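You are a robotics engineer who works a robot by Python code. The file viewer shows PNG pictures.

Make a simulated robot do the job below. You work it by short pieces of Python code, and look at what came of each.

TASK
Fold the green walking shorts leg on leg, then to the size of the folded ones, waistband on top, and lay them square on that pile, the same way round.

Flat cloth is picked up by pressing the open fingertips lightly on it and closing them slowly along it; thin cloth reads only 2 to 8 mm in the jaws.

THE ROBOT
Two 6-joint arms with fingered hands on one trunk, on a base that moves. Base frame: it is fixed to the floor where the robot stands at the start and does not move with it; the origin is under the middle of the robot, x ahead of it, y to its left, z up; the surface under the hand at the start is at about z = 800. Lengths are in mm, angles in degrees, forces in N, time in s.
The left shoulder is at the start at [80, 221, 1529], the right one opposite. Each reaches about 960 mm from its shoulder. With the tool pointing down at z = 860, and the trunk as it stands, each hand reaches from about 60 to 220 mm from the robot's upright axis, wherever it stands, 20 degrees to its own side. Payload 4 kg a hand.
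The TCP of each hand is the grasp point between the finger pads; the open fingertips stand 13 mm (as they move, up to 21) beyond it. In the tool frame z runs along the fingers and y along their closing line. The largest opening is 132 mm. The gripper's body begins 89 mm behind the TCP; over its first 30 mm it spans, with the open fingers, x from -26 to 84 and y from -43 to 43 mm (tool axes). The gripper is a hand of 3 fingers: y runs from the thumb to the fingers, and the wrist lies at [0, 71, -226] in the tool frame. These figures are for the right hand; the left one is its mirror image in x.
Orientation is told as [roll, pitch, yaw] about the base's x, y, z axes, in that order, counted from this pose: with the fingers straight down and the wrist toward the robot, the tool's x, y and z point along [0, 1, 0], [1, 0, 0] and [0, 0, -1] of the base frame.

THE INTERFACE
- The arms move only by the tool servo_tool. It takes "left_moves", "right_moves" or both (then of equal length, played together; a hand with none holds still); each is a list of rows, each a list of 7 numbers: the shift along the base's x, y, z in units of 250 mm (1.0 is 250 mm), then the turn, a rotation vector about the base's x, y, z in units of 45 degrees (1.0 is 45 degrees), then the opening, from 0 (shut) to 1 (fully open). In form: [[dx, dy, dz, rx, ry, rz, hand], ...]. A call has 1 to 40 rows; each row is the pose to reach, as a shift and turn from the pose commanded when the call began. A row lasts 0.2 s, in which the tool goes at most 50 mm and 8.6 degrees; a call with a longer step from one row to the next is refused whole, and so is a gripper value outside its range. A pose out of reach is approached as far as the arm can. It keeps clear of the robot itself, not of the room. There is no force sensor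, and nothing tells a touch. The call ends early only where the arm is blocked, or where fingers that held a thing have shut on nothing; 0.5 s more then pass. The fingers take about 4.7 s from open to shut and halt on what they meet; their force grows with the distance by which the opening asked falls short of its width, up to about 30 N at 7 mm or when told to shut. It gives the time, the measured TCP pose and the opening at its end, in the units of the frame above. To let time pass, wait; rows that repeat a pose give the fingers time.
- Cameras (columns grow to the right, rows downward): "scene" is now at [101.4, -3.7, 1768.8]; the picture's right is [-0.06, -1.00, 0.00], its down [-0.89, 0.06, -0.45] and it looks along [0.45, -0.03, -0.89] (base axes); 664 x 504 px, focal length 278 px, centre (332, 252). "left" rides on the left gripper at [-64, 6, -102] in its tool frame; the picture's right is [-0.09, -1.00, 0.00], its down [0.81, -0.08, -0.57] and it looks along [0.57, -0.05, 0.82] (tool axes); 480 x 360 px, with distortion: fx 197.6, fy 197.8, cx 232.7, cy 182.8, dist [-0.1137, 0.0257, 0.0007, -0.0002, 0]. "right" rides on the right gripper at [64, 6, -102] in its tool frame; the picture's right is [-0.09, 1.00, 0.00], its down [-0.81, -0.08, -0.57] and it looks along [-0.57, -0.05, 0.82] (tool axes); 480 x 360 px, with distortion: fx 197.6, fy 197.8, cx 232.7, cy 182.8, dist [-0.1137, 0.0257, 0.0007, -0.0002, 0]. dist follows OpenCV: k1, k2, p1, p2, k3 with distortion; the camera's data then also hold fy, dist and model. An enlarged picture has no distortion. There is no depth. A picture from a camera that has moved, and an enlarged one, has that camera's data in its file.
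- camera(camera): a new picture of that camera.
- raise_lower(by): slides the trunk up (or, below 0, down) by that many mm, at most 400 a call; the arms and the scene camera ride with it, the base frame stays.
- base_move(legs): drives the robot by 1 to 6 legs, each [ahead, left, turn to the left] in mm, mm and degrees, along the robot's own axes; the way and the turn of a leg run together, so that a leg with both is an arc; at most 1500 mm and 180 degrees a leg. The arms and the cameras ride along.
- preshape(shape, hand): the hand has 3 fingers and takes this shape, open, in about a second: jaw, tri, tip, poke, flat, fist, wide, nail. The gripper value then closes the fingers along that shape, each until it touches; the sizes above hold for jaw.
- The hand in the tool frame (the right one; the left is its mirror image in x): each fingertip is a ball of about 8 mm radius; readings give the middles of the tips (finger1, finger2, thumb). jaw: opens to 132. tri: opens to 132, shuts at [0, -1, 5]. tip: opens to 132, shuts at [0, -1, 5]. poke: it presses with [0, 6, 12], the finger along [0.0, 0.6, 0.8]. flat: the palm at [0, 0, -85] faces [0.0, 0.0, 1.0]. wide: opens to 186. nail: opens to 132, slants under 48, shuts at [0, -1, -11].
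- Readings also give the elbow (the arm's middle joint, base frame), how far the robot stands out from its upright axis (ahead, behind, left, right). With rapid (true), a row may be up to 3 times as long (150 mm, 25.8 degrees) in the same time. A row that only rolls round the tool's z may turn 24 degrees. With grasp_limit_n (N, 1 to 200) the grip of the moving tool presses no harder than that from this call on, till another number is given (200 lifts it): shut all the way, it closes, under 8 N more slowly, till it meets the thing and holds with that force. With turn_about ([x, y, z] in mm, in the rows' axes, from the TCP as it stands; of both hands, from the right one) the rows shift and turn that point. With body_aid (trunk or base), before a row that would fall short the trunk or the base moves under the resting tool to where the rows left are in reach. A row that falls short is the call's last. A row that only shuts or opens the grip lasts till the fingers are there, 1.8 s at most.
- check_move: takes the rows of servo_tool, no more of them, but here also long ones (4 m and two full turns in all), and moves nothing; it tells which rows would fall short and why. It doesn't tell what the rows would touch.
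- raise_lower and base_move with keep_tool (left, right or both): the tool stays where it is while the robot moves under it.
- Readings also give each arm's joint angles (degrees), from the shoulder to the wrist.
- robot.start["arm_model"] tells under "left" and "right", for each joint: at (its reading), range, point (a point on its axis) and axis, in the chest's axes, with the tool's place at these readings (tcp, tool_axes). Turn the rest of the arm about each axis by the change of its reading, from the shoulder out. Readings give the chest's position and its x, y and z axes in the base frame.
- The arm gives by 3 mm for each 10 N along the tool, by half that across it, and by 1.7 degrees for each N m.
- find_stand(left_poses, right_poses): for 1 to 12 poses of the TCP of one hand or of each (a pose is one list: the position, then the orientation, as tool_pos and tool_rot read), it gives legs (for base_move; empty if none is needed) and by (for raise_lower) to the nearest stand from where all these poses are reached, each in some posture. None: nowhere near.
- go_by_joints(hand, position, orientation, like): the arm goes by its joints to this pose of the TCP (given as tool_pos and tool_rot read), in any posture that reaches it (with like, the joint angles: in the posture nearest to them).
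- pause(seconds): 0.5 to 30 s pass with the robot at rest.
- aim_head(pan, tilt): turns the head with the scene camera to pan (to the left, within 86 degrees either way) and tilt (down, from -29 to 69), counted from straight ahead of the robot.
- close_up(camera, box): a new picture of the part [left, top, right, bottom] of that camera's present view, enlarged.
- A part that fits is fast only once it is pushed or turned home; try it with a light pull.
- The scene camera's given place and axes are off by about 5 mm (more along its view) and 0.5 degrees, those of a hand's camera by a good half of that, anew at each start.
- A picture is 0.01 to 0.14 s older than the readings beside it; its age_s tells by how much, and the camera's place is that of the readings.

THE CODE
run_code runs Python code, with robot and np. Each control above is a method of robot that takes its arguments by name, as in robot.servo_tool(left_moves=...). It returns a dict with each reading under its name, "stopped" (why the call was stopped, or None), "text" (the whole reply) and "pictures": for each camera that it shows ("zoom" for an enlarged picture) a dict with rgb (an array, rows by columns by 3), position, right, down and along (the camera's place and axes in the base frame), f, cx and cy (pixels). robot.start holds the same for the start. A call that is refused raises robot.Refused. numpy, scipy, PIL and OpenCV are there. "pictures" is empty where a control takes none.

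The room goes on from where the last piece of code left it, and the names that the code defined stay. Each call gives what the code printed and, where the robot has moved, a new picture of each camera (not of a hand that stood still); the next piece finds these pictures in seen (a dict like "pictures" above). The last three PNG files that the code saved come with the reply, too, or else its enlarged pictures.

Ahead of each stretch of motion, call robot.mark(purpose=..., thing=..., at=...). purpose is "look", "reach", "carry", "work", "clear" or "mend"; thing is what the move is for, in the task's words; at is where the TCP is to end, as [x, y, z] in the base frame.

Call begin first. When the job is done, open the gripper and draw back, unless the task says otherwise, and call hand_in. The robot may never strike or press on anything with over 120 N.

Request:
begin()

```text
The code runs in /workdir/runs/start0.
time_s: 0.0
left_tool_pos: [728.7, 220.5, 1000.7]
left_tool_rot: [0.0, -28.6, -0.1]
left_opening: 131.8
left_shape: jaw
left_fingertips: [[-12.2, 74.2, 5.0], [12.0, 74.0, 5.1], [0.6, -75.1, 4.0]]
left_joint angles: [0.0, 36.6, 0.0, 57.2, 0.0, -104.9, -0.1]
left_elbow: [334.0, 221.0, 1251.0]
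right_tool_pos: [663.4, -162.3, 997.9]
right_tool_rot: [0.1, 0.0, -0.1]
right_opening: 131.8
right_shape: jaw
right_fingertips: [[12.0, 73.8, 5.1], [-12.1, 75.0, 5.6], [0.2, -74.7, 3.4]]
right_joint angles: [-5.1, 55.0, 0.0, 21.0, 3.8, -115.7, 5.5]
right_elbow: [408.0, -192.0, 1345.0]
trunk travel left (down, up): [-782.0, 58.0]
robot x, y, heading: [1.0, -4.6, -0.1]
stands out: [810.0, 290.0, 290.0, 300.0]
chest position: [5.9, 0.3, 1529.1]
chest axes: [[1.0, 0.0, -0.0039], [0.0, 1.0, -0.0002], [0.0039, 0.0002, 1.0]]
head pan, tilt: [-3.6, 63.1]
at 0 s; pictures: scene, right, left
```

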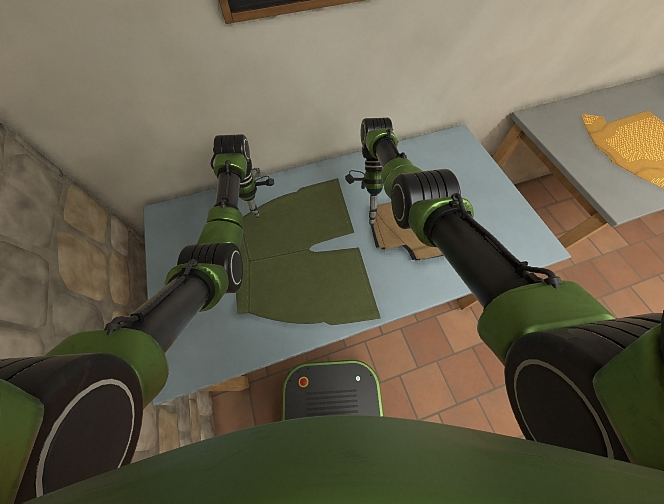

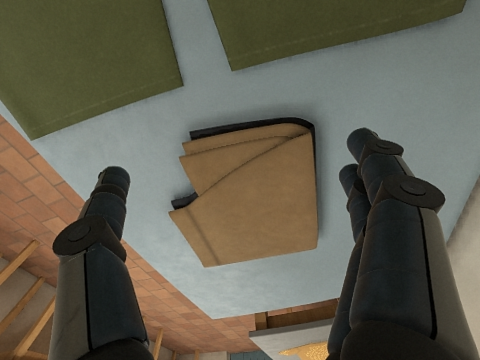

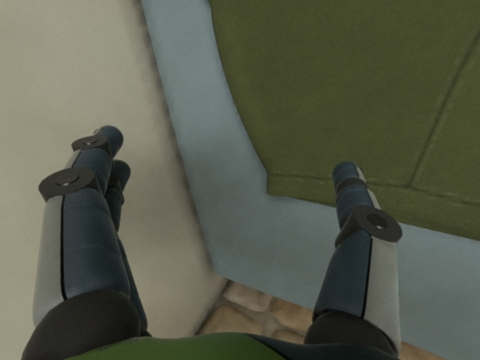

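```python
import numpy as np, cv2
from PIL import Image
S=robot.start
print(S.keys())
for k,p in S['pictures'].items():
    print(k,{a:(b if a!='rgb' else b.shape) for a,b in p.items()})
print(S['arm_model'])
z1=robot.close_up(camera='scene',box=[215,160,405,340])
z2=robot.close_up(camera='scene',box=[340,170,480,280])
z3=robot.close_up(camera='right',box=[140,90,350,290])
for z in (z1,z2,z3):
    print({a:(b if a!='rgb' else b.shape) for a,b in z['pictures']['zoom'].items()})
```

```text
dict_keys(['stopped', 'text', 'time_s', 'left_tool_pos', 'left_tool_rot', 'left_opening', 'left_shape', 'left_fingertips', 'left_joint angles', 'left_elbow', 'right_tool_pos', 'right_tool_rot', 'right_opening', 'right_shape', 'right_fingertips', 'right_joint angles', 'right_elbow', 'trunk travel left (down, up)', 'robot x, y, heading', 'stands out', 'chest position', 'chest axes', 'head pan, tilt', 'pictures', 'arm_model'])
scene {'position': array([ 101.4,   -3.7, 1768.8]), 'right': array([-6.210e-02, -9.981e-01,  4.000e-04]), 'down': array([-0.8922,  0.0553, -0.4483]), 'along': array([ 0.4474, -0.0282, -0.8939]), 'f': 277.7, 'cx': 332.0, 'cy': 252.0, 'age_s': 0.033, 'rgb': (504, 664, 3)}
right {'position': array([ 669.4,  -98.8, 1099.5]), 'right': array([ 0.9955, -0.0943,  0.    ]), 'down': array([-0.0773, -0.8156,  0.5733]), 'along': array([-0.0541, -0.5708, -0.8193]), 'f': 197.6, 'cx': 232.7, 'cy': 182.8, 'fy': 197.8, 'dist': array([-0.1137,  0.0257,  0.0007, -0.0002,  0.    ]), 'model': 'radial', 'age_s': 0.043, 'rgb': (360, 480, 3)}
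left {'position': array([ 685.1,  156.4, 1093.1]), 'right': array([-0.874 , -0.0906, -0.4775]), 'down': array([-0.3403,  0.8154,  0.4683]), 'along': array([ 0.3469,  0.5717, -0.7435]), 'f': 197.6, 'cx': 232.7, 'cy': 182.8, 'fy': 197.8, 'dist': array([-0.1137,  0.0257,  0.0007, -0.0002,  0.    ]), 'model': 'radial', 'age_s': 0.036, 'rgb': (360, 480, 3)}
{'left': {'at': [-0.04, 36.6, 0.0, 57.17, -0.01, -104.91, -0.07], 'range': [[-107.0, 107.0], [-66.0, 124.0], [0.0, 0.0], [2.0, 147.0], [-164.0, 164.0], [-115.0, 115.0], [-172.0, 172.0]], 'point': [[73.7, 220.6, 104.1], [74.1, 220.6, 0.5], [141.5, 220.5, -89.6], [329.2, 220.4, -277.0], [441.0, 220.4, -307.2], [673.0, 220.2, -291.0], [659.7, 220.2, -359.7]], 'axis': [[-0.0039, -0.0002, 1.0], [-0.0007, -1.0, -0.0002], [0.0, 0.0, 0.0], [-0.0007, -1.0, -0.0002], [-0.9976, 0.0008, -0.0696], [-0.0007, -1.0, -0.0004], [0.1894, -0.0005, 0.9819]], 'slides': [False, False, False, False, False, False, False], 'tcp': [720.9, 220.1, -522.5], 'tool_axes': [[0.002, 1.0, 0.0002], [0.8739, -0.0018, 0.4861], [0.4861, -0.0008, -0.8739]]}, 'right': {'at': [-5.08, 55.04, 0.0, 21.05, 3.76, -115.71, 5.5], 'range': [[-107.0, 107.0], [-66.0, 124.0], [0.0, 0.0], [2.0, 147.0], [-164.0, 164.0], [-115.0, 115.0], [-172.0, 172.0]], 'point': [[73.7, -221.1, 104.0], [74.1, -221.1, 0.4], [166.1, -212.9, -63.7], [402.5, -191.9, -182.1], [499.5, -183.3, -244.9], [724.6, -163.3, -299.9], [680.0, -163.1, -353.8]], 'axis': [[0.0039, 0.0002, -1.0], [0.0886, -0.9961, 0.0002], [0.0, 0.0, 0.0], [0.0886, -0.9961, 0.0002], [0.9678, 0.0861, -0.2366], [0.073, -0.9953, -0.0636], [-0.637, 0.0026, -0.7709]], 'slides': [False, False, False, False, False, False, False], 'tcp': [655.6, -162.6, -526.0], 'tool_axes': [[0.0009, 1.0, 0.0025], [1.0, -0.001, 0.0075], [0.0075, 0.0025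, -1.0]]}}
{'position': array([ 101.4,   -3.7, 1768.8]), 'right': array([-6.210e-02, -9.981e-01,  4.000e-04]), 'down': array([-0.8922,  0.0553, -0.4483]), 'along': array([ 0.4474, -0.0282, -0.8939]), 'f': 777.6, 'cx': 393.6, 'cy': 257.6, 'age_s': 0.033, 'rgb': (504, 664, 3)}
{'position': array([ 101.4,   -3.7, 1768.8]), 'right': array([-6.210e-02, -9.981e-01,  4.000e-04]), 'down': array([-0.8922,  0.0553, -0.4483]), 'along': array([ 0.4474, -0.0282, -0.8939]), 'f': 1272.4, 'cx': -25.4, 'cy': 375.7, 'age_s': 0.033, 'rgb': (504, 664, 3)}
{'position': array([ 669.4,  -98.8, 1099.5]), 'right': array([ 0.9955, -0.0943,  0.    ]), 'down': array([-0.0773, -0.8156,  0.5733]), 'along': array([-0.0541, -0.5708, -0.8193]), 'f': 330.6, 'cx': 216.5, 'cy': 165.8, 'age_s': 0.043, 'rgb': (358, 480, 3)}
at 0 s; pictures: 002_zoom.png, 003_zoom.png, 004_zoom.png
```

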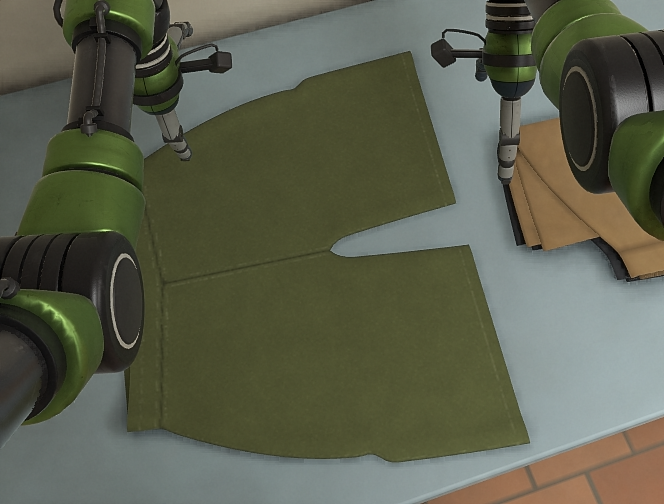

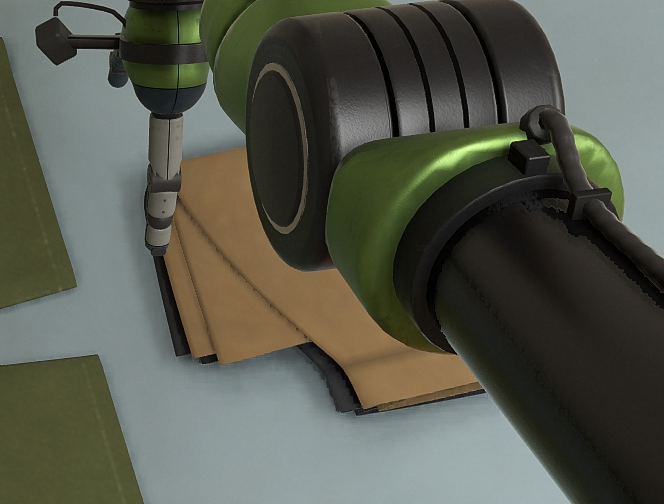

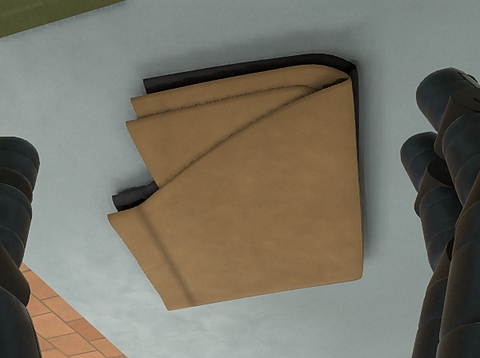

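```python
def proj(p,P):
    P=np.asarray(P,float); d=P-p['position']
    x=d@p['right']; y=d@p['down']; z=d@p['along']
    z=np.where(z>1e-3,z,1e-3)
    x=x/z;y=y/z
    if 'dist' in p and p['dist'] is not None:
        k1,k2,p1,p2,k3=p['dist']; r2=x*x+y*y
        s=1+k1*r2+k2*r2*r2+k3*r2**3
        x,y=x*s+2*p1*x*y+p2*(r2+2*x*x), y*s+p1*(r2+2*y*y)+2*p2*x*y
    return np.stack([p['f']*x+p['cx'],p.get('fy',p['f'])*y+p['cy']],-1)
def ray(p,u,v):
    if 'dist' in p and p['dist'] is not None:
        K=np.array([[p['f'],0,p['cx']],[0,p['fy'],p['cy']],[0,0,1]])
        x,y=cv2.undistortPointsIter(np.array([[[u,v]]],float),K,np.array(p['dist']),None,None,(3,50,1e-8))[0,0]
    else:
        x=(u-p['cx'])/p['f']; y=(v-p['cy'])/p['f']
    d=p['right']*x+p['down']*y+p['along']
    return d/np.linalg.norm(d)
def onz(p,u,v,z):
    d=ray(p,u,v); return p['position']+d*(z-p['position'][2])/d[2]
def tri(obs):
    A=np.zeros((3,3));b=np.zeros(3)
    for p,u,v in obs:
        d=ray(p,u,v);M=np.eye(3)-np.outer(d,d);A+=M;b+=M@p['position']
    X=np.linalg.solve(A,b)
    return X,[float(np.linalg.norm(np.cross(X-p['position'],ray(p,u,v)))) for p,u,v in obs]
def ortho(p,z,xr,yr,s=1.0,grid=50,name=None):
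    # up = +x, left = +y
    xs=np.arange(xr[1],xr[0],-1/s); ys=np.arange(yr[1],yr[0],-1/s)
    X,Y=np.meshgrid(xs,ys,indexing='ij')
    uv=proj(p,np.stack([X,Y,np.full_like(X,z)],-1)).astype(np.float32)
    im=cv2.remap(p['rgb'],uv[...,0],uv[...,1],cv2.INTER_CUBIC)
    im=np.ascontiguousarray(im)
    if grid:
        ov=im.copy()
        for x in range(int(np.ceil(xr[0]/grid))*grid,int(xr[1])+1,grid):
            r=int(round((xr[1]-x)*s)); cv2.line(ov,(0,r),(im.shape[1],r),(255,255,255),1)
        for y in range(int(np.ceil(yr[0]/grid))*grid,int(yr[1])+1,grid):
            c=int(round((yr[1]-y)*s)); cv2.line(ov,(c,0),(c,im.shape[0]),(255,255,255),1)
        im=cv2.addWeighted(im,0.8,ov,0.2,0)
        for x in range(int(np.ceil(xr[0]/grid))*grid,int(xr[1])+1,grid):
            r=int(round((xr[1]-x)*s)); cv2.putText(im,str(x),(2,r-2),0,0.38,(255,255,0),1)
        for y in range(int(np.ceil(yr[0]/grid))*grid,int(yr[1])+1,grid):
            c=int(round((yr[1]-y)*s)); cv2.putText(im,str(y),(c+1,10),0,0.38,(255,255,0),1)
    if name: Image.fromarray(im).save(name)
    return im
sc0=S['pictures']['scene']; r0=S['pictures']['right']; l0=S['pictures']['left']
Z1=z1['pictures']['zoom'];Z2=z2['pictures']['zoom'];Z3=z3['pictures']['zoom']
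ortho(sc0,800,(250,1050),(-900,750),0.7,100,'a.png')
ortho(Z1,800,(280,950),(-250,450),1.4,50,'b.png')
ortho(r0,820,(450,900),(-520,-50),2,50,'c.png')
# triangulate
print('far leg inner hem corner',tri([(Z1,455,203),(r0,232,71)]))
print('near leg inner hem',tri([(Z1,469,245),(r0,183,86)]))
print('near leg outer hem',tri([(Z1,529,443),(r0,30,140)]))
print('far leg outer hem',tri([(Z1,410,51),(r0,463,12)]))
```

```text
far leg inner hem corner (array([ 666.03733632, -124.87556196,  805.00715286]), [2.7474070511029023, 2.7474070511028916])
near leg inner hem (array([ 596.56697046, -137.17373273,  805.48042326]), [3.265049857230968, 3.2650498572309257])
near leg outer hem (array([ 315.12847323, -181.07378054,  811.96687992]), [3.1070096606705775, 3.1070096606706685])
far leg outer hem (array([911.51061036, -79.51937713, 849.97252644]), [0.02742446253412612, 0.027424462534235514])
at 0 s; pictures: a.png, b.png, c.png
```

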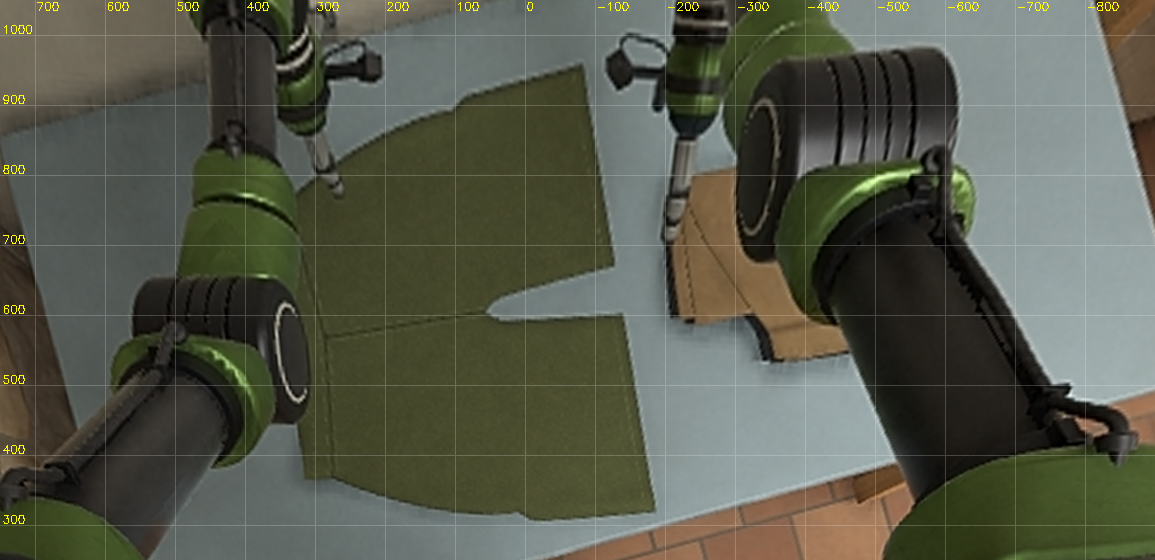

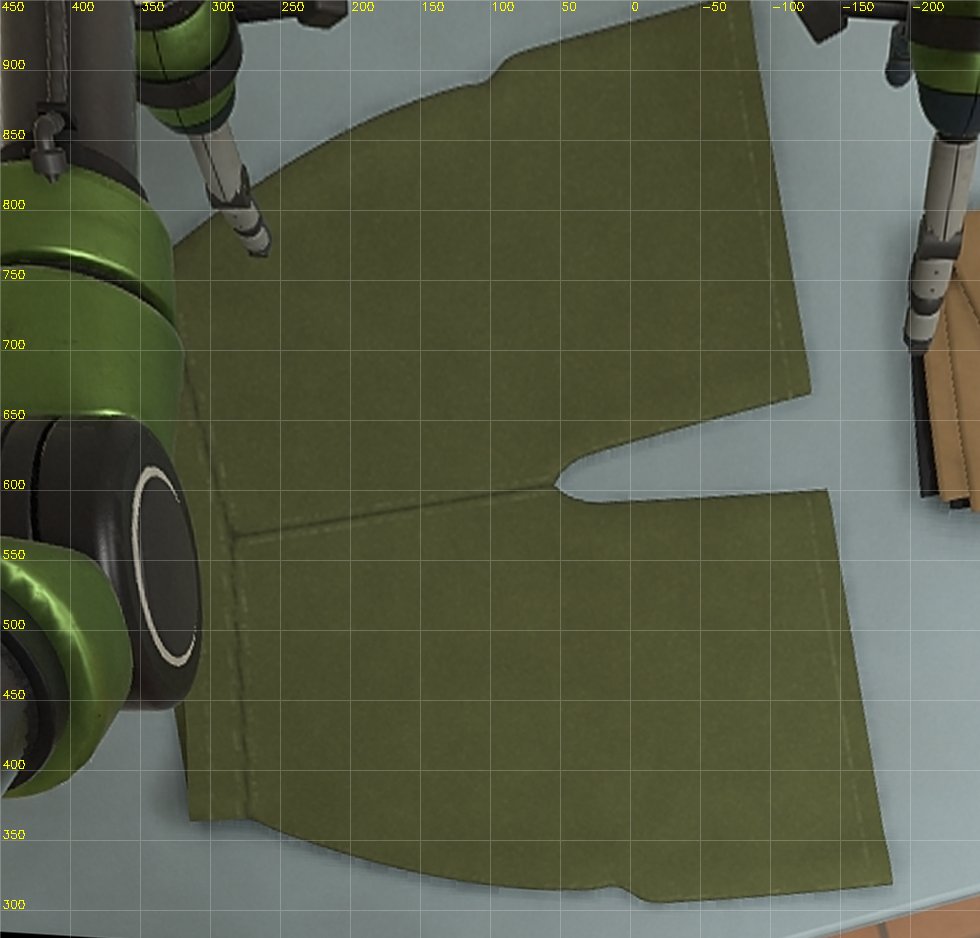

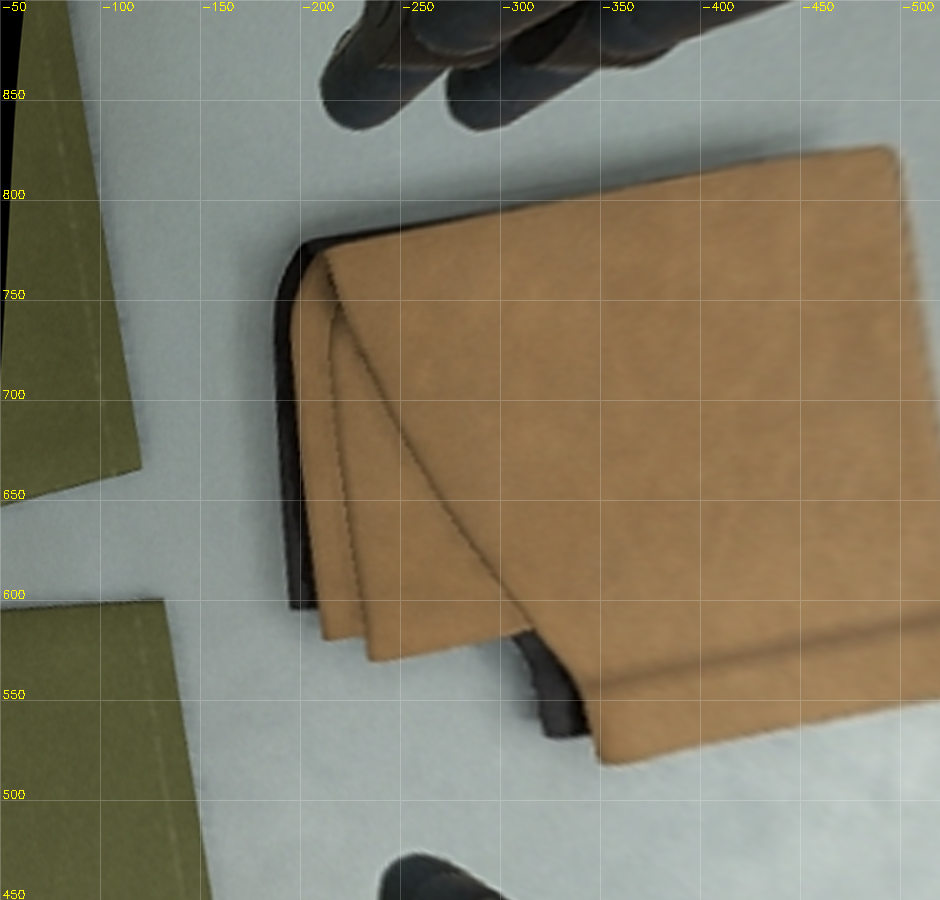

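```python
za=robot.close_up(camera='scene',box=[225,265,305,330])['pictures']['zoom']
zb=robot.close_up(camera='right',box=[160,110,330,240])['pictures']['zoom']
zc=robot.close_up(camera='scene',box=[130,280,500,504])['pictures']['zoom']
print('table edge',[onz(sc0,u,v,800).round() for u,v in [(155,404),(380,325),(570,257),(145,206),(464,124)]])
print('waist far corner (left cam)',onz(l0,268,194,803).round(), onz(l0,268,174,803).round(), onz(l0,411,188,803).round(), onz(l0,479,239,803).round())
print('tri centre seam/waistband',tri([(Z1,165,284),(l0,411,188)]))
print('tan hem corner top',tri([(Z2,222,364),(Z3,126,122)]))
print('tan hem corner low',tri([(Z2,192,357),(Z3,131,98)]))
print('black hem corner',tri([(Z2,176,356),(Z3,144,80)]))
print('tan waist corner',tri([(Z2,364,409),(Z3,108,214)]))
```

```text
table edge [array([100., 539., 800.]), array([ 295., -182.,  800.]), array([ 508., -952.,  800.]), array([854., 746., 800.]), array([1270., -748.,  800.])]
waist far corner (left cam) [747. 374. 803.] [755. 334. 803.] [558. 278. 803.] [455. 317. 803.]
tri centre seam/waistband (array([560.64280197, 277.02501289, 808.97168451]), [1.198934549411022, 1.1989345494110417])
tan hem corner top (array([ 571.86097875, -237.51466299,  822.33154175]), [3.207269964935201, 3.2072699649353296])
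tan hem corner low (array([ 581.50572382, -214.51413211,  820.18570941]), [2.539027305315065, 2.539027305315127])
black hem corner (array([ 592.28889438, -205.02140805,  802.80238019]), [2.3913830741170226, 2.391383074116932])
tan waist corner (array([ 522.78238147, -348.36309918,  823.70094547]), [2.1789126250641533, 2.1789126250642354])
at 0 s; pictures: 005_zoom.png, 006_zoom.png, 007_zoom.png
```

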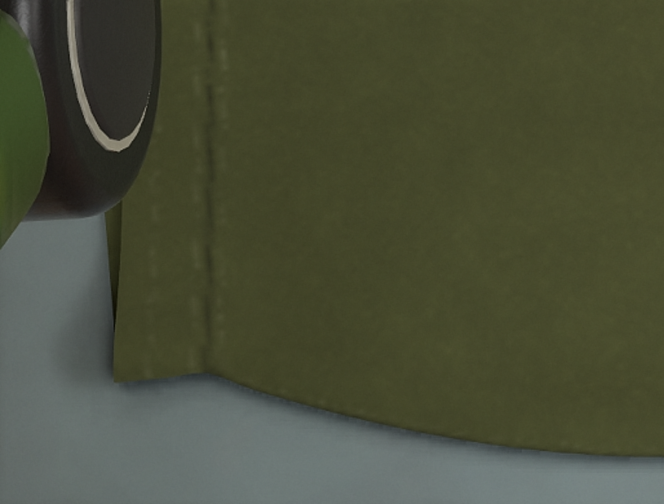

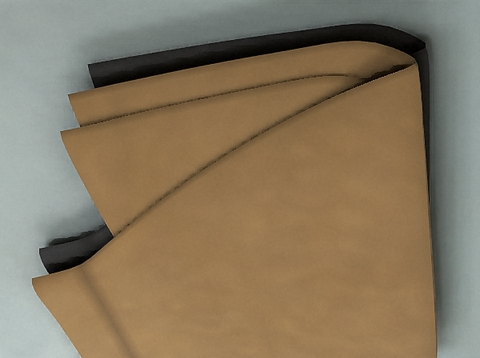

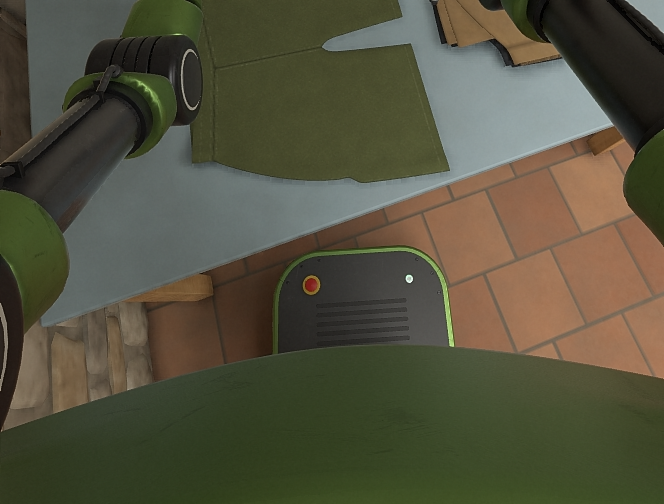

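```python
from scipy.spatial.transform import Rotation as Rot
from scipy.optimize import least_squares
print('pile corners',[onz(r0,u,v,826).round() for u,v in [(168,211),(204,267),(317,247),(311,130),(179,157),(182,143)]])
print('left leg foot',onz(zc,213,287,0).round(),'right leg foot',onz(zc,590,146,0).round())
for h in (200,300): print('base front',h,onz(zc,365,246,h).round(),onz(zc,273,330,h).round(),onz(zc,454,330,h).round())
AM=S['arm_model']
R0=np.array([[0,1,0],[1,0,0],[0,0,-1.]]).T
def rpy2R(rpy): return Rot.from_euler('xyz',rpy,degrees=True).as_matrix()@R0
def R2rpy(R): return Rot.from_matrix(R@R0.T).as_euler('xyz',degrees=True)
JI=[0,1,3,4,5,6]
def rodr(a,t):
    K=np.array([[0,-a[2],a[1]],[a[2],0,-a[0]],[-a[1],a[0],0]]); return np.eye(3)+np.sin(t)*K+(1-np.cos(t))*K@K
def fk(side,q,pts=False):
    m=AM[side]; R=np.eye(3); t=np.zeros(3); P=[]
    for k,j in enumerate(JI):
        a=np.array(m['axis'][j]); a=a/np.linalg.norm(a); p=np.array(m['point'][j])
        P.append(R@p+t)
        Rj=rodr(a,np.radians(q[k]-m['at'][j]))
        t=R@(p-Rj@p)+t; R=R@Rj
    pos=R@np.array(m['tcp'])+t; Rt=R@np.array(m['tool_axes']).T
    return (pos,Rt,P) if pts else (pos,Rt)
LO=np.array([AM['left']['range'][j][0] for j in JI]);HI=np.array([AM['left']['range'][j][1] for j in JI])
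def chest(stand):
    x,y,h,z=stand; Rc=Rot.from_euler('z',h,degrees=True).as_matrix()@np.array([[1,0,-0.0039],[0,1,-0.0002],[0.0039,0.0002,1]]).T
    return np.array([x,y,z])+Rot.from_euler('z',h,degrees=True).apply([5,0,0]),Rc
def ik(side,pos,R,stand,q0):
    c,Rc=chest(stand); p=Rc.T@(np.array(pos)-c); Rr=Rc.T@R
    def f(q):
        a,b=fk(side,q); return np.r_[a-p,200*Rot.from_matrix(b@Rr.T).as_rotvec()]
    s=least_squares(f,np.clip(q0,LO+1e-3,HI-1e-3),bounds=(LO,HI),xtol=1e-6,ftol=1e-6,max_nfev=60)
    return s.x,np.linalg.norm(s.fun)
def ik_all(side,pos,R,stand):
    out=[]
    for q4 in (0,80,-80,150,-150):
        for q5 in (-60,60):
            for q6 in (0,120,-120):
                q,e=ik(side,pos,R,stand,np.array([0,50,50,q4,q5,q6.__float__()]))
                if e<1 and not any(np.abs(q-o).max()<3 for o in out): out.append(q)
    return out
st0=(1,0,0,1529.1)
for side in('left','right'):
    q=np.array(S[side+'_joint angles'])[JI]; p,R=fk(side,q); c,Rc=chest(st0); print(side,(c+Rc@p).round(1),R2rpy(Rc@R).round(1))
for ori in ([0,0,10],[0,0,100],[0,0,-80],[0,0,170]):
    print(ori,robot.find_stand(left_poses=[[755,290,815]+[0,0,10]],right_poses=[[915,-40,815]+ori])['text'])
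```

```text
pile corners [array([ 522., -343.,  826.]), array([ 556., -536.,  826.]), array([ 826., -485.,  826.]), array([ 774., -207.,  826.]), array([ 572., -232.,  826.]), array([ 583., -210.,  826.])]
left leg foot [173. 472.   0.] right leg foot [ 554. -859.    0.]
base front 200 [247. -21. 200.] [ 47. 246. 200.] [  16. -251.  200.]
base front 300 [238. -20. 300.] [ 51. 230. 300.] [  22. -236.  300.]
left [ 725.   220.4 1004. ] [ -0.  -28.9  -0.1]
right [ 658.9 -162.4  999.9] [ 0.2 -0.1 -0. ]
[0, 0, 10] legs: None
by: None
[0, 0, 100] legs: None
by: None
[0, 0, -80] legs: None
by: None
[0, 0, 170] legs: None
by: None
at 0 s; pictures: scene
```

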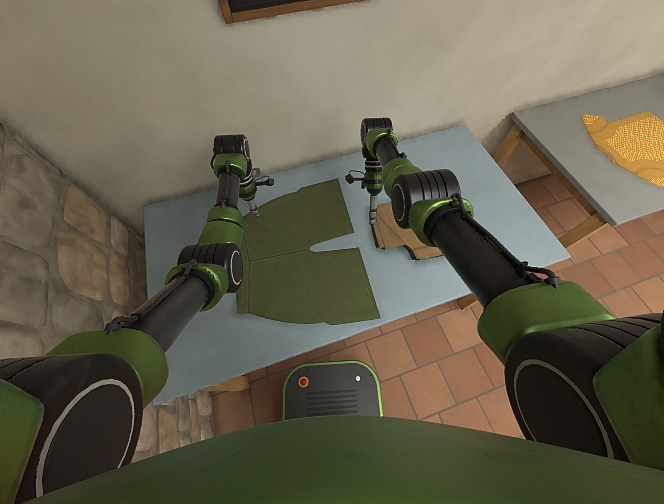

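```python
import time
# closed-form-ish reach: wrist centre + joint limits
def solve(side,pos,R,stand):
    return ik_all(side,pos,R,stand)
t=time.time()
for zc_ in (1330,1230,1130):
    print('chest z',zc_)
    for ori in ([0,0,0],[0,-15,0],[0,-30,0],[0,0,45],[0,0,90],[0,0,-90],[0,0,135],[0,0,180]):
        R=rpy2R(ori); res=[]
        for x in range(200,900,50):
            ok=False
            for q0 in ([0,50,50,0,-80,0],[0,50,50,40,-60,100],[0,50,50,-40,-60,-100],[0,50,50,0,-40,170],[0,50,50,0,-40,-170]):
                q,e=ik('right',[x,-200,818],R,(0,0,0,zc_),np.array(q0,float))
                if e<1: ok=True;break
            if ok: res.append(x)
        print('  ',ori,res)
print(time.time()-t)
print(robot.find_stand(right_poses=[[915,-40,815,0,0,10]])['text'])
print(robot.find_stand(right_poses=[[915,-40,815,0,-20,10]])['text'])
print(robot.find_stand(left_poses=[[755,290,815,0,0,10]])['text'])
```

```text
chest z 1330
   [0, 0, 0] []
   [0, -15, 0] []
   [0, -30, 0] [200, 250, 650, 700, 750]
   [0, 0, 45] []
   [0, 0, 90] [450, 500, 550, 600, 650, 700]
   [0, 0, -90] [200, 250, 300, 350, 400, 450, 500, 550, 600, 650, 700]
   [0, 0, 135] [200, 250, 300, 350, 400, 450, 500, 550, 600, 650, 700, 750]
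   [0, 0, 180] [200, 250, 300]
chest z 1230
   [0, 0, 0] []
   [0, -15, 0] []
   [0, -30, 0] [800]
   [0, 0, 45] []
   [0, 0, 90] [650, 700, 750]
   [0, 0, -90] [600, 650, 700, 750]
   [0, 0, 135] [350, 400, 450, 500, 550, 600, 650, 700, 750, 800]
   [0, 0, 180] []
chest z 1130
   [0, 0, 0] []
   [0, -15, 0] []
   [0, -30, 0] []
   [0, 0, 45] []
   [0, 0, 90] [750]
   [0, 0, -90] [700, 750]
   [0, 0, 135] [500, 550, 600, 650, 700, 750, 800]
   [0, 0, 180] []
25.098446130752563
legs: None
by: None
legs: [[225.0, 75.0, 0.0], [0.0, 0.0, 30.0]]
by: -100.0
legs: None
by: None
at 0 s; pictures: scene
```

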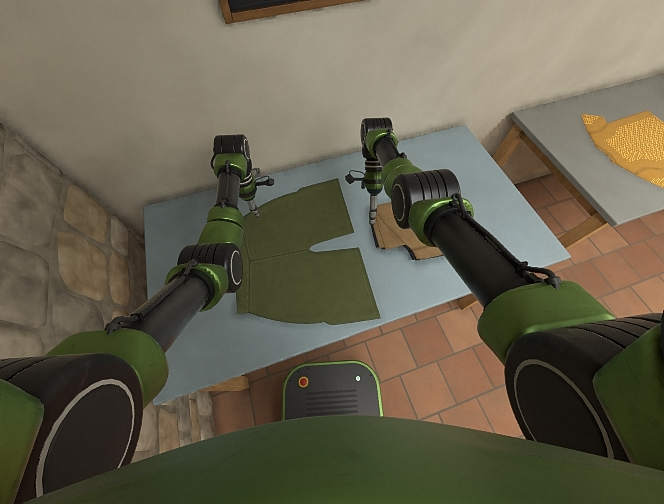

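```python
Rct=np.array([[1,0,-0.0039],[0,1,-0.0002],[0.0039,0.0002,1]]).T
ZC={}
for side in('left','right'):
    p,R,P=fk(side,np.zeros(6),True)
    ZC[side]=dict(p=Rct@p,R=Rct@R,P=[Rct@x for x in P])
    print(side,ZC[side]['p'].round(1),[x.round(1) for x in ZC[side]['P']]); print(ZC[side]['R'].round(3))
    for k in range(6):
        q=np.zeros(6);q[k]=10; print(k,(Rot.from_matrix(Rct@fk(side,q)[1]@(Rct@R).T).as_rotvec(degrees=True)/10).round(2),end=' ')
    print()
```

```text
left [ 165.   220.5 -935.1] [array([ 74.1, 220.6, 103.8]), array([7.410e+01, 2.206e+02, 2.000e-01]), array([ 112. ,  220.5, -374.9]), array([  74.1,  220.6, -484.3]), array([  74.1,  220.6, -716.9]), array([  74. ,  220.5, -786.8])]
[[ 0.     0.766  0.643]
 [ 1.    -0.    -0.   ]
 [ 0.     0.643 -0.766]]
0 [ 0. -0.  1.] 1 [-0. -1.  0.] 2 [-0. -1.  0.] 3 [0. 0. 1.] 4 [-0. -1.  0.] 5 [0. 0. 1.] 
right [ 164.9 -221.1 -935.1] [array([  74.1, -221.1,  103.8]), array([ 7.410e+01, -2.211e+02,  2.000e-01]), array([ 112. , -221.1, -374.8]), array([  74. , -221.1, -484.2]), array([  74. , -221.1, -716.8]), array([  74. , -221.1, -786.8])]
[[ 0.     0.766  0.643]
 [ 1.    -0.    -0.   ]
 [-0.     0.643 -0.766]]
0 [ 0. -0. -1.] 1 [ 0. -1.  0.] 2 [ 0. -1.  0.] 3 [ 0.  0. -1.] 4 [-0. -1. -0.] 5 [-0.  0. -1.]
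at 0 s; pictures: none, as the robot has not moved
```

```python
Rt0=np.array([[0,0.766,0.6428],[1,0,0],[0,0.6428,-0.766]])
def Rz(a): a=np.radians(a);return np.array([[np.cos(a),-np.sin(a),0],[np.sin(a),np.cos(a),0],[0,0,1]])
def Ry(a): a=np.radians(a);return np.array([[np.cos(a),0,np.sin(a)],[0,1,0],[-np.sin(a),0,np.cos(a)]])
def Rx(a): a=np.radians(a);return np.array([[1,0,0],[0,np.cos(a),-np.sin(a)],[0,np.sin(a),np.cos(a)]])
L1=np.hypot(37.9,375.1);L2=np.hypot(37.9,342.0);A1=np.degrees(np.arctan2(37.9,375.1));A2=np.degrees(np.arctan2(37.9,342.0))
def wrap(a): return (a+180)%360-180
def aik(side,pos,R,stand):
    """returns list of (q6, margin_deg, reach_margin, elbow, wrist)"""
    x,y,h,z=stand; sg=1 if side=='left' else -1
    Rb=Rz(h); sh=np.array([x,y,z])+Rb@np.array([80,sg*221,0])
    W=np.array(pos,float)+R@np.array([0,70.7,-225.6])
    w=Rb.T@(W-sh); Rl=Rb.T@R; out=[]
    d=np.linalg.norm(w)
    if d>L1+L2-0.01 or d<150: return out
    az=np.degrees(np.arctan2(w[1],w[0])); r=np.hypot(w[0],w[1])
    for az_,r_ in ((az,r),(wrap(az+180),-r)):
        line=np.degrees(np.arctan2(r_,-w[2]))
        a=np.degrees(np.arccos((L1*L1+d*d-L2*L2)/(2*L1*d))); b=np.degrees(np.arccos((L2*L2+d*d-L1*L1)/(2*L2*d)))
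        for e in (1,-1):
            q1=line-e*a-A1; f=line+e*b+A2; q3=f-q1
            M=(Rz(az_)@Ry(-f)).T@Rl@Rt0.T
            be=np.degrees(np.arccos(np.clip(M[2,2],-1,1))); al=np.degrees(np.arctan2(M[1,2],M[0,2])); ga=np.degrees(np.arctan2(M[2,1],-M[2,0]))
            for (al_,be_,ga_) in ((al,be,ga),(wrap(al+180),-be,wrap(ga+180))):
                q=np.array([sg*az_,q1,q3,sg*al_,-be_,sg*ga_])
                m=min((q-LO).min(),(HI-q).min())
                el=sh+Rb@Rz(az_)@np.array([L1*np.sin(np.radians(q1+A1)),0,-L1*np.cos(np.radians(q1+A1))])
                out.append((q,m,L1+L2-d,el,W))
    return out
def near(side,pos,R,stand,qp):
    s=aik(side,pos,R,stand)
    if not s: return None
    return min(s,key=lambda o:np.abs(o[0]-qp).sum()+(1000 if o[0][2]<2 else 0))
for side in('left','right'):
    print(near(side,S[side+'_tool_pos'],rpy2R(S[side+'_tool_rot']),st0,np.array(S[side+'_joint angles'])[JI])[0].round(1),S[side+'_joint angles'])
# shorts frame
C0=np.array([562,280.]); U=np.array([0.165,-0.986]); U/=np.linalg.norm(U); V=np.array([-U[1],U[0]])
def uv(p): d=np.array(p[:2])-C0; return np.array([d@U,d@V]).round(0)
for nm,px in dict(nwaist=(127,431),nband=(163,429),nhip1=(240,450),nhip2=(320,458),nnotch=(373,454),nn2=(390,461),nhem=(529,443),nin=(469,245),crotch=(330,250),fin=(455,203),fhem=(410,51),fn2=(305,79),fnotch=(293,89),fhip2=(240,106),fhip1=(190,129)).items():
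    P=onz(Z1,*px,804); print(nm,P.round(),uv(P))
print(uv(onz(l0,268,194,804)),uv(onz(l0,268,174,804)))
```

```text
[-0.000e+00  3.750e+01  5.520e+01 -0.000e+00 -1.041e+02 -1.000e-01] [0.0, 36.6, 0.0, 57.2, 0.0, -104.9, -0.1]
Traceback (most recent call last):
  File "code7", line 35, in <module>
    print(near(side,S[side+'_tool_pos'],rpy2R(S[side+'_tool_rot']),st0,np.array(S[side+'_joint angles'])[JI])[0].round(1),S[side+'_joint angles'])
          ~~~~~~~~~~~~~~~~~~~~~~~~~~~~~~~~~~~~~~~~~~~~~~~~~~~~~~~~~~~~~~~~~~~~~~~~~~~~~~~~~~~~~~~~~~~~~~~~~~~^^^
TypeError: 'NoneType' object is not subscriptable
at 0 s; pictures: none, as the robot has not moved
```

```python
C0=np.array([562,280.]); U=np.array([0.165,-0.986]); U/=np.linalg.norm(U); V=np.array([-U[1],U[0]])
def uv(p): d=np.array(p[:2])-C0; return np.array([d@U,d@V]).round(0)
for nm,px in dict(nwaist=(127,431),nband=(163,429),nhip1=(240,450),nhip2=(320,458),nnotch=(373,454),nn2=(390,461),nhem=(529,443),nin=(469,245),crotch=(330,250),fin=(455,203),fhem=(410,51),fn2=(305,79),fnotch=(293,89),fhip2=(240,106),fhip1=(190,129),c=(165,283)).items():
    P=onz(Z1,*px,804); print(nm,P.round(),uv(P))
print(uv(onz(l0,268,194,804)),uv(onz(l0,268,174,804)))
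def xy(u,v): return C0+u*U+v*V
hd=np.degrees(np.arctan2(V[1],V[0])); print('heading',hd)
def ori(yaw,tilt,azi):
    # yaw about vertical, then lean so that fingers point toward azimuth azi by tilt
    return Rz(azi)@Ry(-tilt)@Rz(-azi)@Rz(yaw)@R0
def best(side,pos,R,stand):
    s=[o for o in aik(side,pos,R,stand) if o[0][2]>12]
    if not s: return None
    return max(s,key=lambda o:o[1])
for side,(u,v) in (('right',(380,290)),('left',(30,195))):
  for yaw in (90,-90):
    for stx in (110,150):
      for zc_ in (1400,1330,1260):
        stand=(stx,0,hd,zc_); row=[]
        for vv,tilts in ((v,(0,15,30)),(-v,(0,30,50))):
            for t in tilts:
                o=best(side,[*xy(u,vv),818],ori(hd+yaw,t,hd),stand)
                row.append('   -   ' if o is None else '%3d/%3d'%(o[1],o[2]))
        print(side,yaw,stx,zc_,' | '.join(row))
```

```text
nwaist [363. 313. 804.] [ -65. -191.]
nband [363. 268. 804.] [ -21. -198.]
nhip1 [331. 172. 804.] [  69. -246.]
nhip2 [315.  73. 804.] [ 163. -278.]
nnotch [316.   8. 804.] [ 228. -288.]
nn2 [306. -12. 804.] [ 246. -301.]
nhem [ 317. -186.  804.] [ 419. -318.]
nin [ 597. -141.  804.] [421. -34.]
crotch [602.  54. 804.] [230.   2.]
fin [ 667. -128.  804.] [419.  36.]
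fhem [952. -83. 804.] [423. 325.]
fn2 [906.  85. 804.] [249. 307.]
fnotch [887. 104. 804.] [227. 292.]
fhip2 [859. 186. 804.] [142. 278.]
fhip1 [821. 260. 804.] [ 63. 252.]
c [565. 280. 804.] [1. 3.]
[-61. 197.] [-20. 199.]
heading 9.500010595625977
right 90 110 1400    -    |    -    |  26/  7 |  -2/327 |  -6/318 |  -3/266
right 90 110 1330    -    |  22/  4 |  40/ 42 | -12/389 | -15/384 | -11/333
right 90 110 1260    -    |  26/ 30 |  31/ 72 | -23/448 | -24/449 | -20/399
right 90 150 1400    -    |  24/  5 |  44/ 38 |  -7/336 |  -9/315 |  -5/259
right 90 150 1330    -    |  28/ 38 |  35/ 75 | -17/399 | -18/381 | -14/324
right 90 150 1260  18/ 13 |  19/ 65 |  27/106 | -29/460 | -27/445 | -24/388
right -90 110 1400    -    |    -    |  34/ 15 |  17/343 |   9/333 |   3/280
right -90 110 1330    -    |  31/ 12 |  44/ 51 |   6/408 |   2/403 |  -3/349
right -90 110 1260    -    |  29/ 39 |  36/ 81 |  -4/471 |  -5/472 | -10/418
right -90 150 1400    -    |  33/ 15 |  50/ 48 |  15/354 |   1/332 |   0/274
right -90 150 1330    -    |  33/ 48 |  41/ 86 |   3/422 |  -5/402 |  -8/342
right -90 150 1260  20/ 23 |  24/ 76 |  33/118 |  -7/488 | -11/471 | -16/409
left 90 110 1400  32/ 16 |  36/ 62 |  46/ 93 |  16/303 |  22/320 |  17/281
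left 90 110 1330  21/ 49 |  27/ 98 |  37/133 |   7/361 |   9/387 |  13/350
left 90 110 1260  12/ 76 |  19/128 |  29/168 |  -2/413 |  -1/452 |   3/420
left 90 150 1400  25/ 50 |  32/ 94 |  43/123 |  16/321 |  17/328 |   8/283
left 90 150 1330  16/ 84 |  24/132 |  35/166 |   7/382 |   8/396 |   2/353
left 90 150 1260   8/113 |  16/164 |  27/203 |  -2/439 |  -3/464 |  -3/422
left -90 110 1400  26/  7 |  30/ 51 |  39/ 82 |   0/286 |  13/303 |   8/265
left -90 110 1330  16/ 39 |  21/ 87 |  30/121 |  -8/342 |   5/366 |   2/332
left -90 110 1260   7/ 65 |  13/116 |  23/155 | -17/391 |  -2/427 |  -2/397
left -90 150 1400  21/ 41 |  27/ 84 |  36/113 |   0/307 |   7/312 |  -2/269
left -90 150 1330  11/ 75 |  18/122 |  28/155 |  -9/365 |   0/378 | -10/336
left -90 150 1260   3/103 |  10/153 |  20/191 | -19/419 |  -8/441 | -17/403
at 0 s; pictures: none, as the robot has not moved
```

```python
for px in [(250,424),(300,418),(350,417),(400,418),(450,424)]:
    print(px,onz(sc0,*px,800).round(),onz(sc0,*px,1020).round())
U3=np.r_[U,0];V3=np.r_[V,0]
def show(side,pos,R,stand):
    o=best(side,pos,R,stand)
    return 'none' if o is None else '%s m%d r%d el%s'%(o[0].round(),o[1],o[2],o[3].round())
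for stand in ((150,-5,hd,1310),(160,-5,hd,1290),(160,-5,hd,1270)):
    print(stand)
    for t in (5,10):
        print(' R',t,show('right',[*xy(381,298),820],ori(hd-88,t,hd),stand))
        print(' L',t,show('left',[*xy(5,195),820],ori(hd+112,0,hd),stand))
for stand in ((0,-30,hd,1290),(-50,-40,hd,1290),(-100,-48,hd,1290)):
    print(stand)
    for t in (50,70):
        print(' R',t,show('right',[*xy(358,-290),825],ori(hd-88,t,hd),stand))
        print(' L',t,show('left',[*xy(28,-200),825],ori(hd+112,t,hd),stand))
    print(' R top',show('right',[*xy(358,-90),1070],ori(hd-88,40,hd),stand))
    print(' L top',show('left',[*xy(28,-90),970],ori(hd+112,35,hd),stand))
```

```text
(250, 424) [ 30. 245. 800.] [  46.  189. 1020.]
(300, 418) [ 36.  96. 800.] [  51.   74. 1020.]
(350, 417) [ 29. -54. 800.] [  45.  -42. 1020.]
(400, 418) [  17. -203.  800.] [  36. -158. 1020.]
(450, 424) [  -7. -349.  800.] [  17. -271. 1020.]
(150, -5, np.float64(9.500010595625977), 1310)
 R 5 [  2.  51.  36.  40. -86.  82.] m29 r15 el[ 578. -166. 1103.]
 L 5 [  6.  27.  78.  38. -91. 112.] m23 r115 el[390. 279. 993.]
 R 10 [  2.  45.  47.  40. -86.  82.] m29 r32 el[ 555. -170. 1072.]
 L 10 [  6.  27.  78.  38. -91. 112.] m23 r115 el[390. 279. 993.]
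(160, -5, np.float64(9.500010595625977), 1290)
 R 5 [  1.  47.  46.  40. -91.  86.] m24 r31 el[ 573. -167. 1063.]
 L 5 [  6.  26.  83.  38. -95. 114.] m20 r133 el[394. 279. 970.]
 R 10 [  1.  42.  55.  40. -90.  85.] m25 r48 el[ 554. -170. 1039.]
 L 10 [  6.  26.  83.  38. -95. 114.] m20 r133 el[394. 279. 970.]
(160, -5, np.float64(9.500010595625977), 1270)
 R 5 [  1.  47.  50.  40. -94.  89.] m21 r38 el[ 573. -168. 1042.]
 L 5 [  6.  27.  85.  38. -97. 116.] m18 r141 el[399. 280. 953.]
 R 10 [  1.  43.  58.  40. -92.  87.] m22 r56 el[ 554. -170. 1019.]
 L 10 [  6.  27.  85.  38. -97. 116.] m18 r141 el[399. 280. 953.]
(0, -30, np.float64(9.500010595625977), 1290)
 R 50 [ -5. -52. 139.  52. -49.  52.] m8 r396 el[-151. -302. 1032.]
 L 50 [ 12. -39. 131.  66. -54.  58.] m15 r353 el[-147.  125.  973.]
 R 70 [-12. -56. 127.  89. -28.   4.] m10 r334 el[-152. -342. 1047.]
 L 70 [ 16. -41. 120.  96. -53.  16.] m24 r294 el[-155.  108.  983.]
 R top [  -1.   15.  144.   43. -113.  109.] m2 r425 el[ 249. -210.  938.]
 L top [  6.  -2. 139.  41. -88. 112.] m7 r398 el[ 68. 208. 914.]
(-50, -40, np.float64(9.500010595625977), 1290)
 R 50 [ -3. -43. 136.  48. -55.  57.] m10 r382 el[-157. -296.  990.]
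 L 50 [  9. -30. 127.  62. -54.  65.] m20 r331 el[-154.  141.  946.]
 R 70 [ -5. -48. 126.  78. -36.  15.] m18 r328 el[-178. -309. 1010.]
 L 70 [ 11. -34. 117.  94. -48.  22.] m30 r279 el[-172.  128.  957.]
 R top [  -1.   20.  135.   42. -110.  106.] m5 r374 el[ 227. -214.  951.]
 L top [  5.   5. 131.  41. -87. 111.] m16 r352 el[ 62. 210. 920.]
(-100, -48, np.float64(9.500010595625977), 1290)
 R 50 [ -2. -34. 133.  46. -59.  61.] m14 r362 el[-159. -289.  958.]
 L 50 [  7. -22. 122.  59. -53.  70.] m25 r305 el[-157.  153.  928.]
 R 70 [ -3. -40. 124.  71. -40.  23.] m23 r315 el[-190. -298.  977.]
 L 70 [  9. -26. 112.  91. -45.  26.] m34 r258 el[-182.  143.  936.]
 R top [  -1.   25.  126.   41. -106.  102.] m8 r324 el[ 204. -218.  966.]
 L top [  5.  12. 122.  40. -85. 110.] m25 r305 el[ 53. 211. 931.]
at 0 s; pictures: none, as the robot has not moved
```

```python
from scipy.spatial.transform import Slerp
LAST=dict(S)
def upd(r):
    for k,v in r.items():
        if k!='pictures': LAST[k]=v
    return r
def meas(side): return np.array(LAST[side+'_tool_pos'],float),rpy2R(LAST[side+'_tool_rot'])
def stand_now():
    x,y,h=LAST['robot x, y, heading']; return (x,y,h,LAST['chest position'][2])
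CMD={}
def sync(side=None):
    for s in ([side] if side else ['left','right']):
        p,R=meas(s); CMD[s]=(p,R,CMD[s][2] if s in CMD else LAST[s+'_opening'])
sync()
def ease(n,ramp=0.25):
    t=(np.arange(n)+0.5)/n; w=np.minimum(1,np.minimum(t,1-t)/ramp); c=np.cumsum(w); return c/c[-1]
def slerp(Ra,Rb,s): return Rot.from_rotvec(s*Rot.from_matrix(Rb@Ra.T).as_rotvec()).as_matrix()@Ra
def seg(a,b,n,ramp=0.25,lin=False):
    ss=np.arange(1,n+1)/n if lin else ease(n,ramp)
    return [(np.array(a[0])+s*(np.array(b[0])-np.array(a[0])),slerp(a[1],b[1],s),a[2]+(i+1)/n*(b[2]-a[2])) for i,s in enumerate(ss)]
def rows(side,path):
    p0,Ra,_=CMD[side]
    return [[*((np.array(p)-p0)/250),*(Rot.from_matrix(R@Ra.T).as_rotvec(degrees=True)/45),float(np.clip(o/132,0,1))] for p,R,o in path]
def audit(side,path,stand=None,q0=None):
    stand=stand or stand_now(); q=np.array(LAST[side+'_joint angles'])[JI] if q0 is None else q0
    mm=1e9;rr=1e9;dq=0;ez=1e9;dp=0;dr=0;prev=CMD[side] if q0 is None else path[0]
    for i,w in enumerate(path):
        dp=max(dp,np.linalg.norm(np.array(w[0])-prev[0])); dr=max(dr,np.degrees(Rot.from_matrix(w[1]@prev[1].T).magnitude())); prev=w
        o=near(side,w[0],w[1],stand,q)
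        if o is None: print(side,'row',i,'out of reach'); continue
        dq=max(dq,np.abs(o[0]-q).max()); q=o[0]; mm=min(mm,o[1]); rr=min(rr,o[2]); ez=min(ez,o[3][2])
    print(side,'margin %.0f reach %.0f maxdq %.0f elbow z %.0f step %.0f mm %.1f deg'%(mm,rr,dq,ez,dp,dr),'end q',q.round())
    return q
def kw(left,right):
    k={}
    if left: k['left_moves']=[[float(x) for x in r] for r in rows('left',left)]
    if right: k['right_moves']=[[float(x) for x in r] for r in rows('right',right)]
    return k
def check(left=None,right=None):
    if left: audit('left',left)
    if right: audit('right',right)
    r=robot.check_move(**kw(left,right)); print(r['text']); return r
def report():
    for s in('left','right'):
        p,R=meas(s); print(s,p,LAST[s+'_tool_rot'],'err',(p-CMD[s][0]).round(1),'rot err %.1f'%np.degrees(Rot.from_matrix(R@CMD[s][1].T).magnitude()),'open',LAST[s+'_opening'],LAST[s+'_fingertips'])
    print('stand',stand_now(),'t',LAST['time_s'],'stopped',LAST['stopped'])
def go(left=None,right=None,quiet=False,**k):
    r=upd(robot.servo_tool(**kw(left,right),**k))
    if left: CMD['left']=(np.array(left[-1][0],float),left[-1][1],left[-1][2])
    if right: CMD['right']=(np.array(right[-1][0],float),right[-1][1],right[-1][2])
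    if r['stopped']: print('STOPPED',r['text']); sync()
    if not quiet: report()
    return r
def P3(u,v,z): return np.array([*xy(u,v),z])
stA=(150,-5,hd,1300)
def rel(P,R,st): return np.r_[(Rz(-st[2])@(P-np.array([st[0],st[1],0])))],Rz(-st[2])@R
RR=ori(hd-88,7,hd); RL=ori(hd+112,0,hd)
pr,Rr=rel(P3(381,230,1000),RR,stA); pl,Rl=rel(P3(5,165,1000),RL,stA)
pathR=seg(CMD['right'],(pr,Rr,50),18); pathL=seg(CMD['left'],(pl,Rl,50),18)
r=check(pathL,pathR)
```

```text
left margin 7 reach 51 maxdq 9 elbow z 1193 step 8 mm 8.4 deg end q [  7.  21.  80.  38. -89. 109.]
right row 0 out of reach
right row 1 out of reach
right row 2 out of reach
right margin 2 reach 0 maxdq 10 elbow z 1233 step 2 mm 6.5 deg end q [  1.  33.  62.  40. -90.  86.]
every row is in reach
left fingertips at the last pose, as now bent (base frame): [[600.0, 281.0, 996.0], [578.0, 272.0, 996.0], [645.0, 138.0, 997.0]]
right fingertips at the last pose, as now bent (base frame): [[695.0, -242.0, 999.0], [671.0, -243.0, 996.0], [677.0, -93.0, 998.0]]
at 0 s; pictures: scene
```

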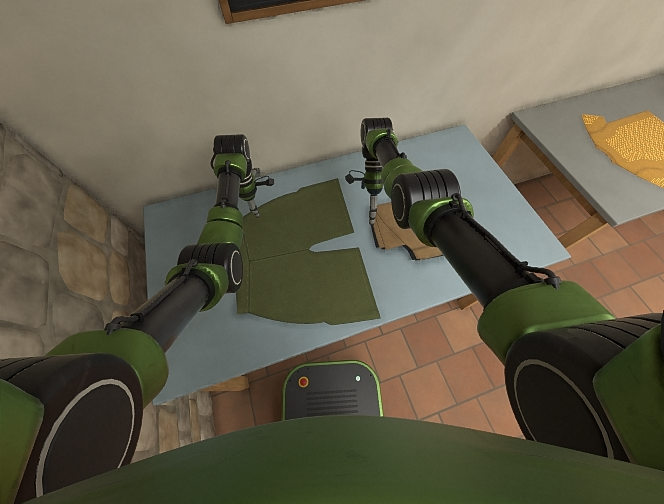

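```python
robot.mark(purpose='reach',thing='far leg of the green walking shorts',at=[float(x) for x in P3(381,298,815)])
r=go(pathL,pathR)
pics1=r['pictures']; print(pics1.keys())
r=upd(robot.base_move(legs=[[150,-5,9.5]])); print(r['text'])
sync(); pics2=r['pictures']
```

```text
left [ 617.2  208.4 1001.4] [0.0, -0.3, 111.9] err [-1.2  0.3  1.4] rot err 0.3 open 49.3 [[-11.1, 33.2, 5.3], [12.2, 32.9, 4.7], [0.4, -33.8, 4.5]]
right [ 679.7 -168.4 1001.5] [6.9, -0.3, -88.1] err [-3.7 -0.5  1.5] rot err 0.1 open 49.7 [[12.3, 33.4, 4.8], [-12.0, 33.5, 4.8], [0.2, -33.9, 4.4]]
stand (1.0, -4.6, -0.1, 1529.1) t 4.9 stopped None
dict_keys([])
time_s: 7.4
left_tool_pos: [722.3, 309.8, 1001.9]
left_tool_rot: [0.0, -0.3, 121.1]
left_opening: 49.3
left_shape: jaw
left_fingertips: [[-11.1, 33.2, 5.3], [12.2, 32.9, 4.7], [0.4, -33.8, 4.5]]
left_joint angles: [5.8, 20.6, 0.0, 82.0, 37.8, -89.6, 110.3]
left_elbow: [353.0, 280.0, 1192.0]
right_tool_pos: [844.2, -51.6, 1002.2]
right_tool_rot: [6.9, -0.3, -79.0]
right_opening: 49.7
right_shape: jaw
right_fingertips: [[12.3, 33.4, 4.8], [-12.0, 33.5, 4.8], [0.2, -33.9, 4.4]]
right_joint angles: [1.8, 31.2, 0.0, 65.1, 40.1, -91.8, 86.7]
right_elbow: [487.0, -170.0, 1228.0]
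trunk travel left (down, up): [-782.0, 58.0]
robot x, y, heading: [148.5, 8.1, 9.0]
stands out: [750.0, 290.0, 330.0, 300.0]
chest position: [151.1, 7.0, 1529.1]
chest axes: [[0.9872, 0.1594, -0.0024], [-0.1594, 0.9872, 0.0], [0.0024, 0.0003, 1.0]]
head pan, tilt: [-3.6, 63.1]
at 7 s; pictures: scene, right, left
```

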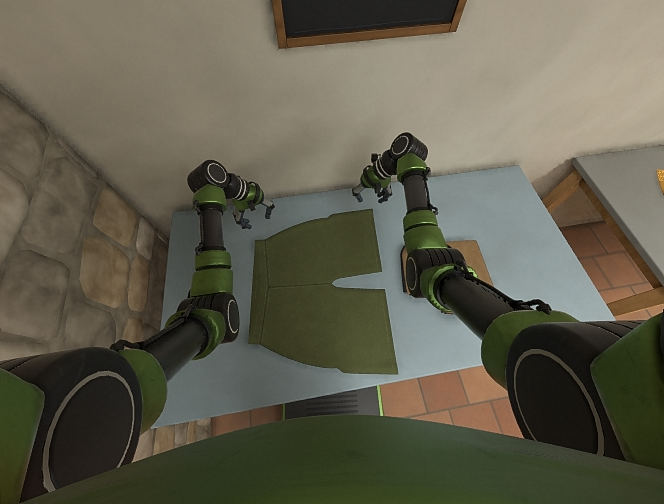

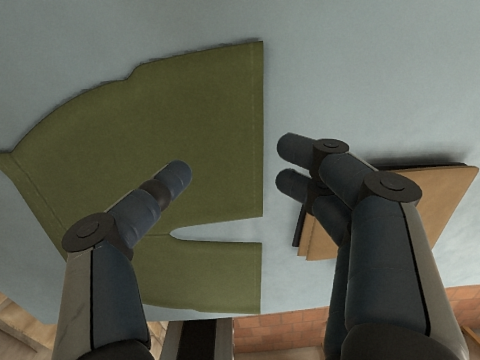

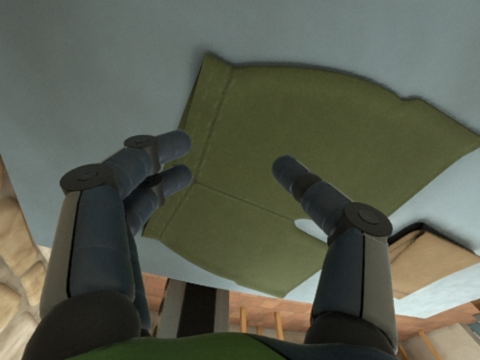

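```python
sc1,r1,l1=seen['scene'],seen['right'],seen['left']
Y1=robot.close_up(camera='scene',box=[235,195,415,385])['pictures']['zoom']
Y2=robot.close_up(camera='right',box=[110,25,290,160])['pictures']['zoom']
Y3=robot.close_up(camera='left',box=[150,35,310,155])['pictures']['zoom']
for p in (sc1,r1,l1): print(p['position'],p['along'])
```

```text
[ 245.6   18.2 1768.9] [ 0.4474  0.0439 -0.8932]
[ 895.7  -47.4 1110.7] [-0.4706 -0.0414 -0.8813]
[ 774.5  347.2 1104. ] [-0.4649 -0.3366 -0.8189]
at 7 s; pictures: 022_zoom.png, 023_zoom.png, 024_zoom.png
```

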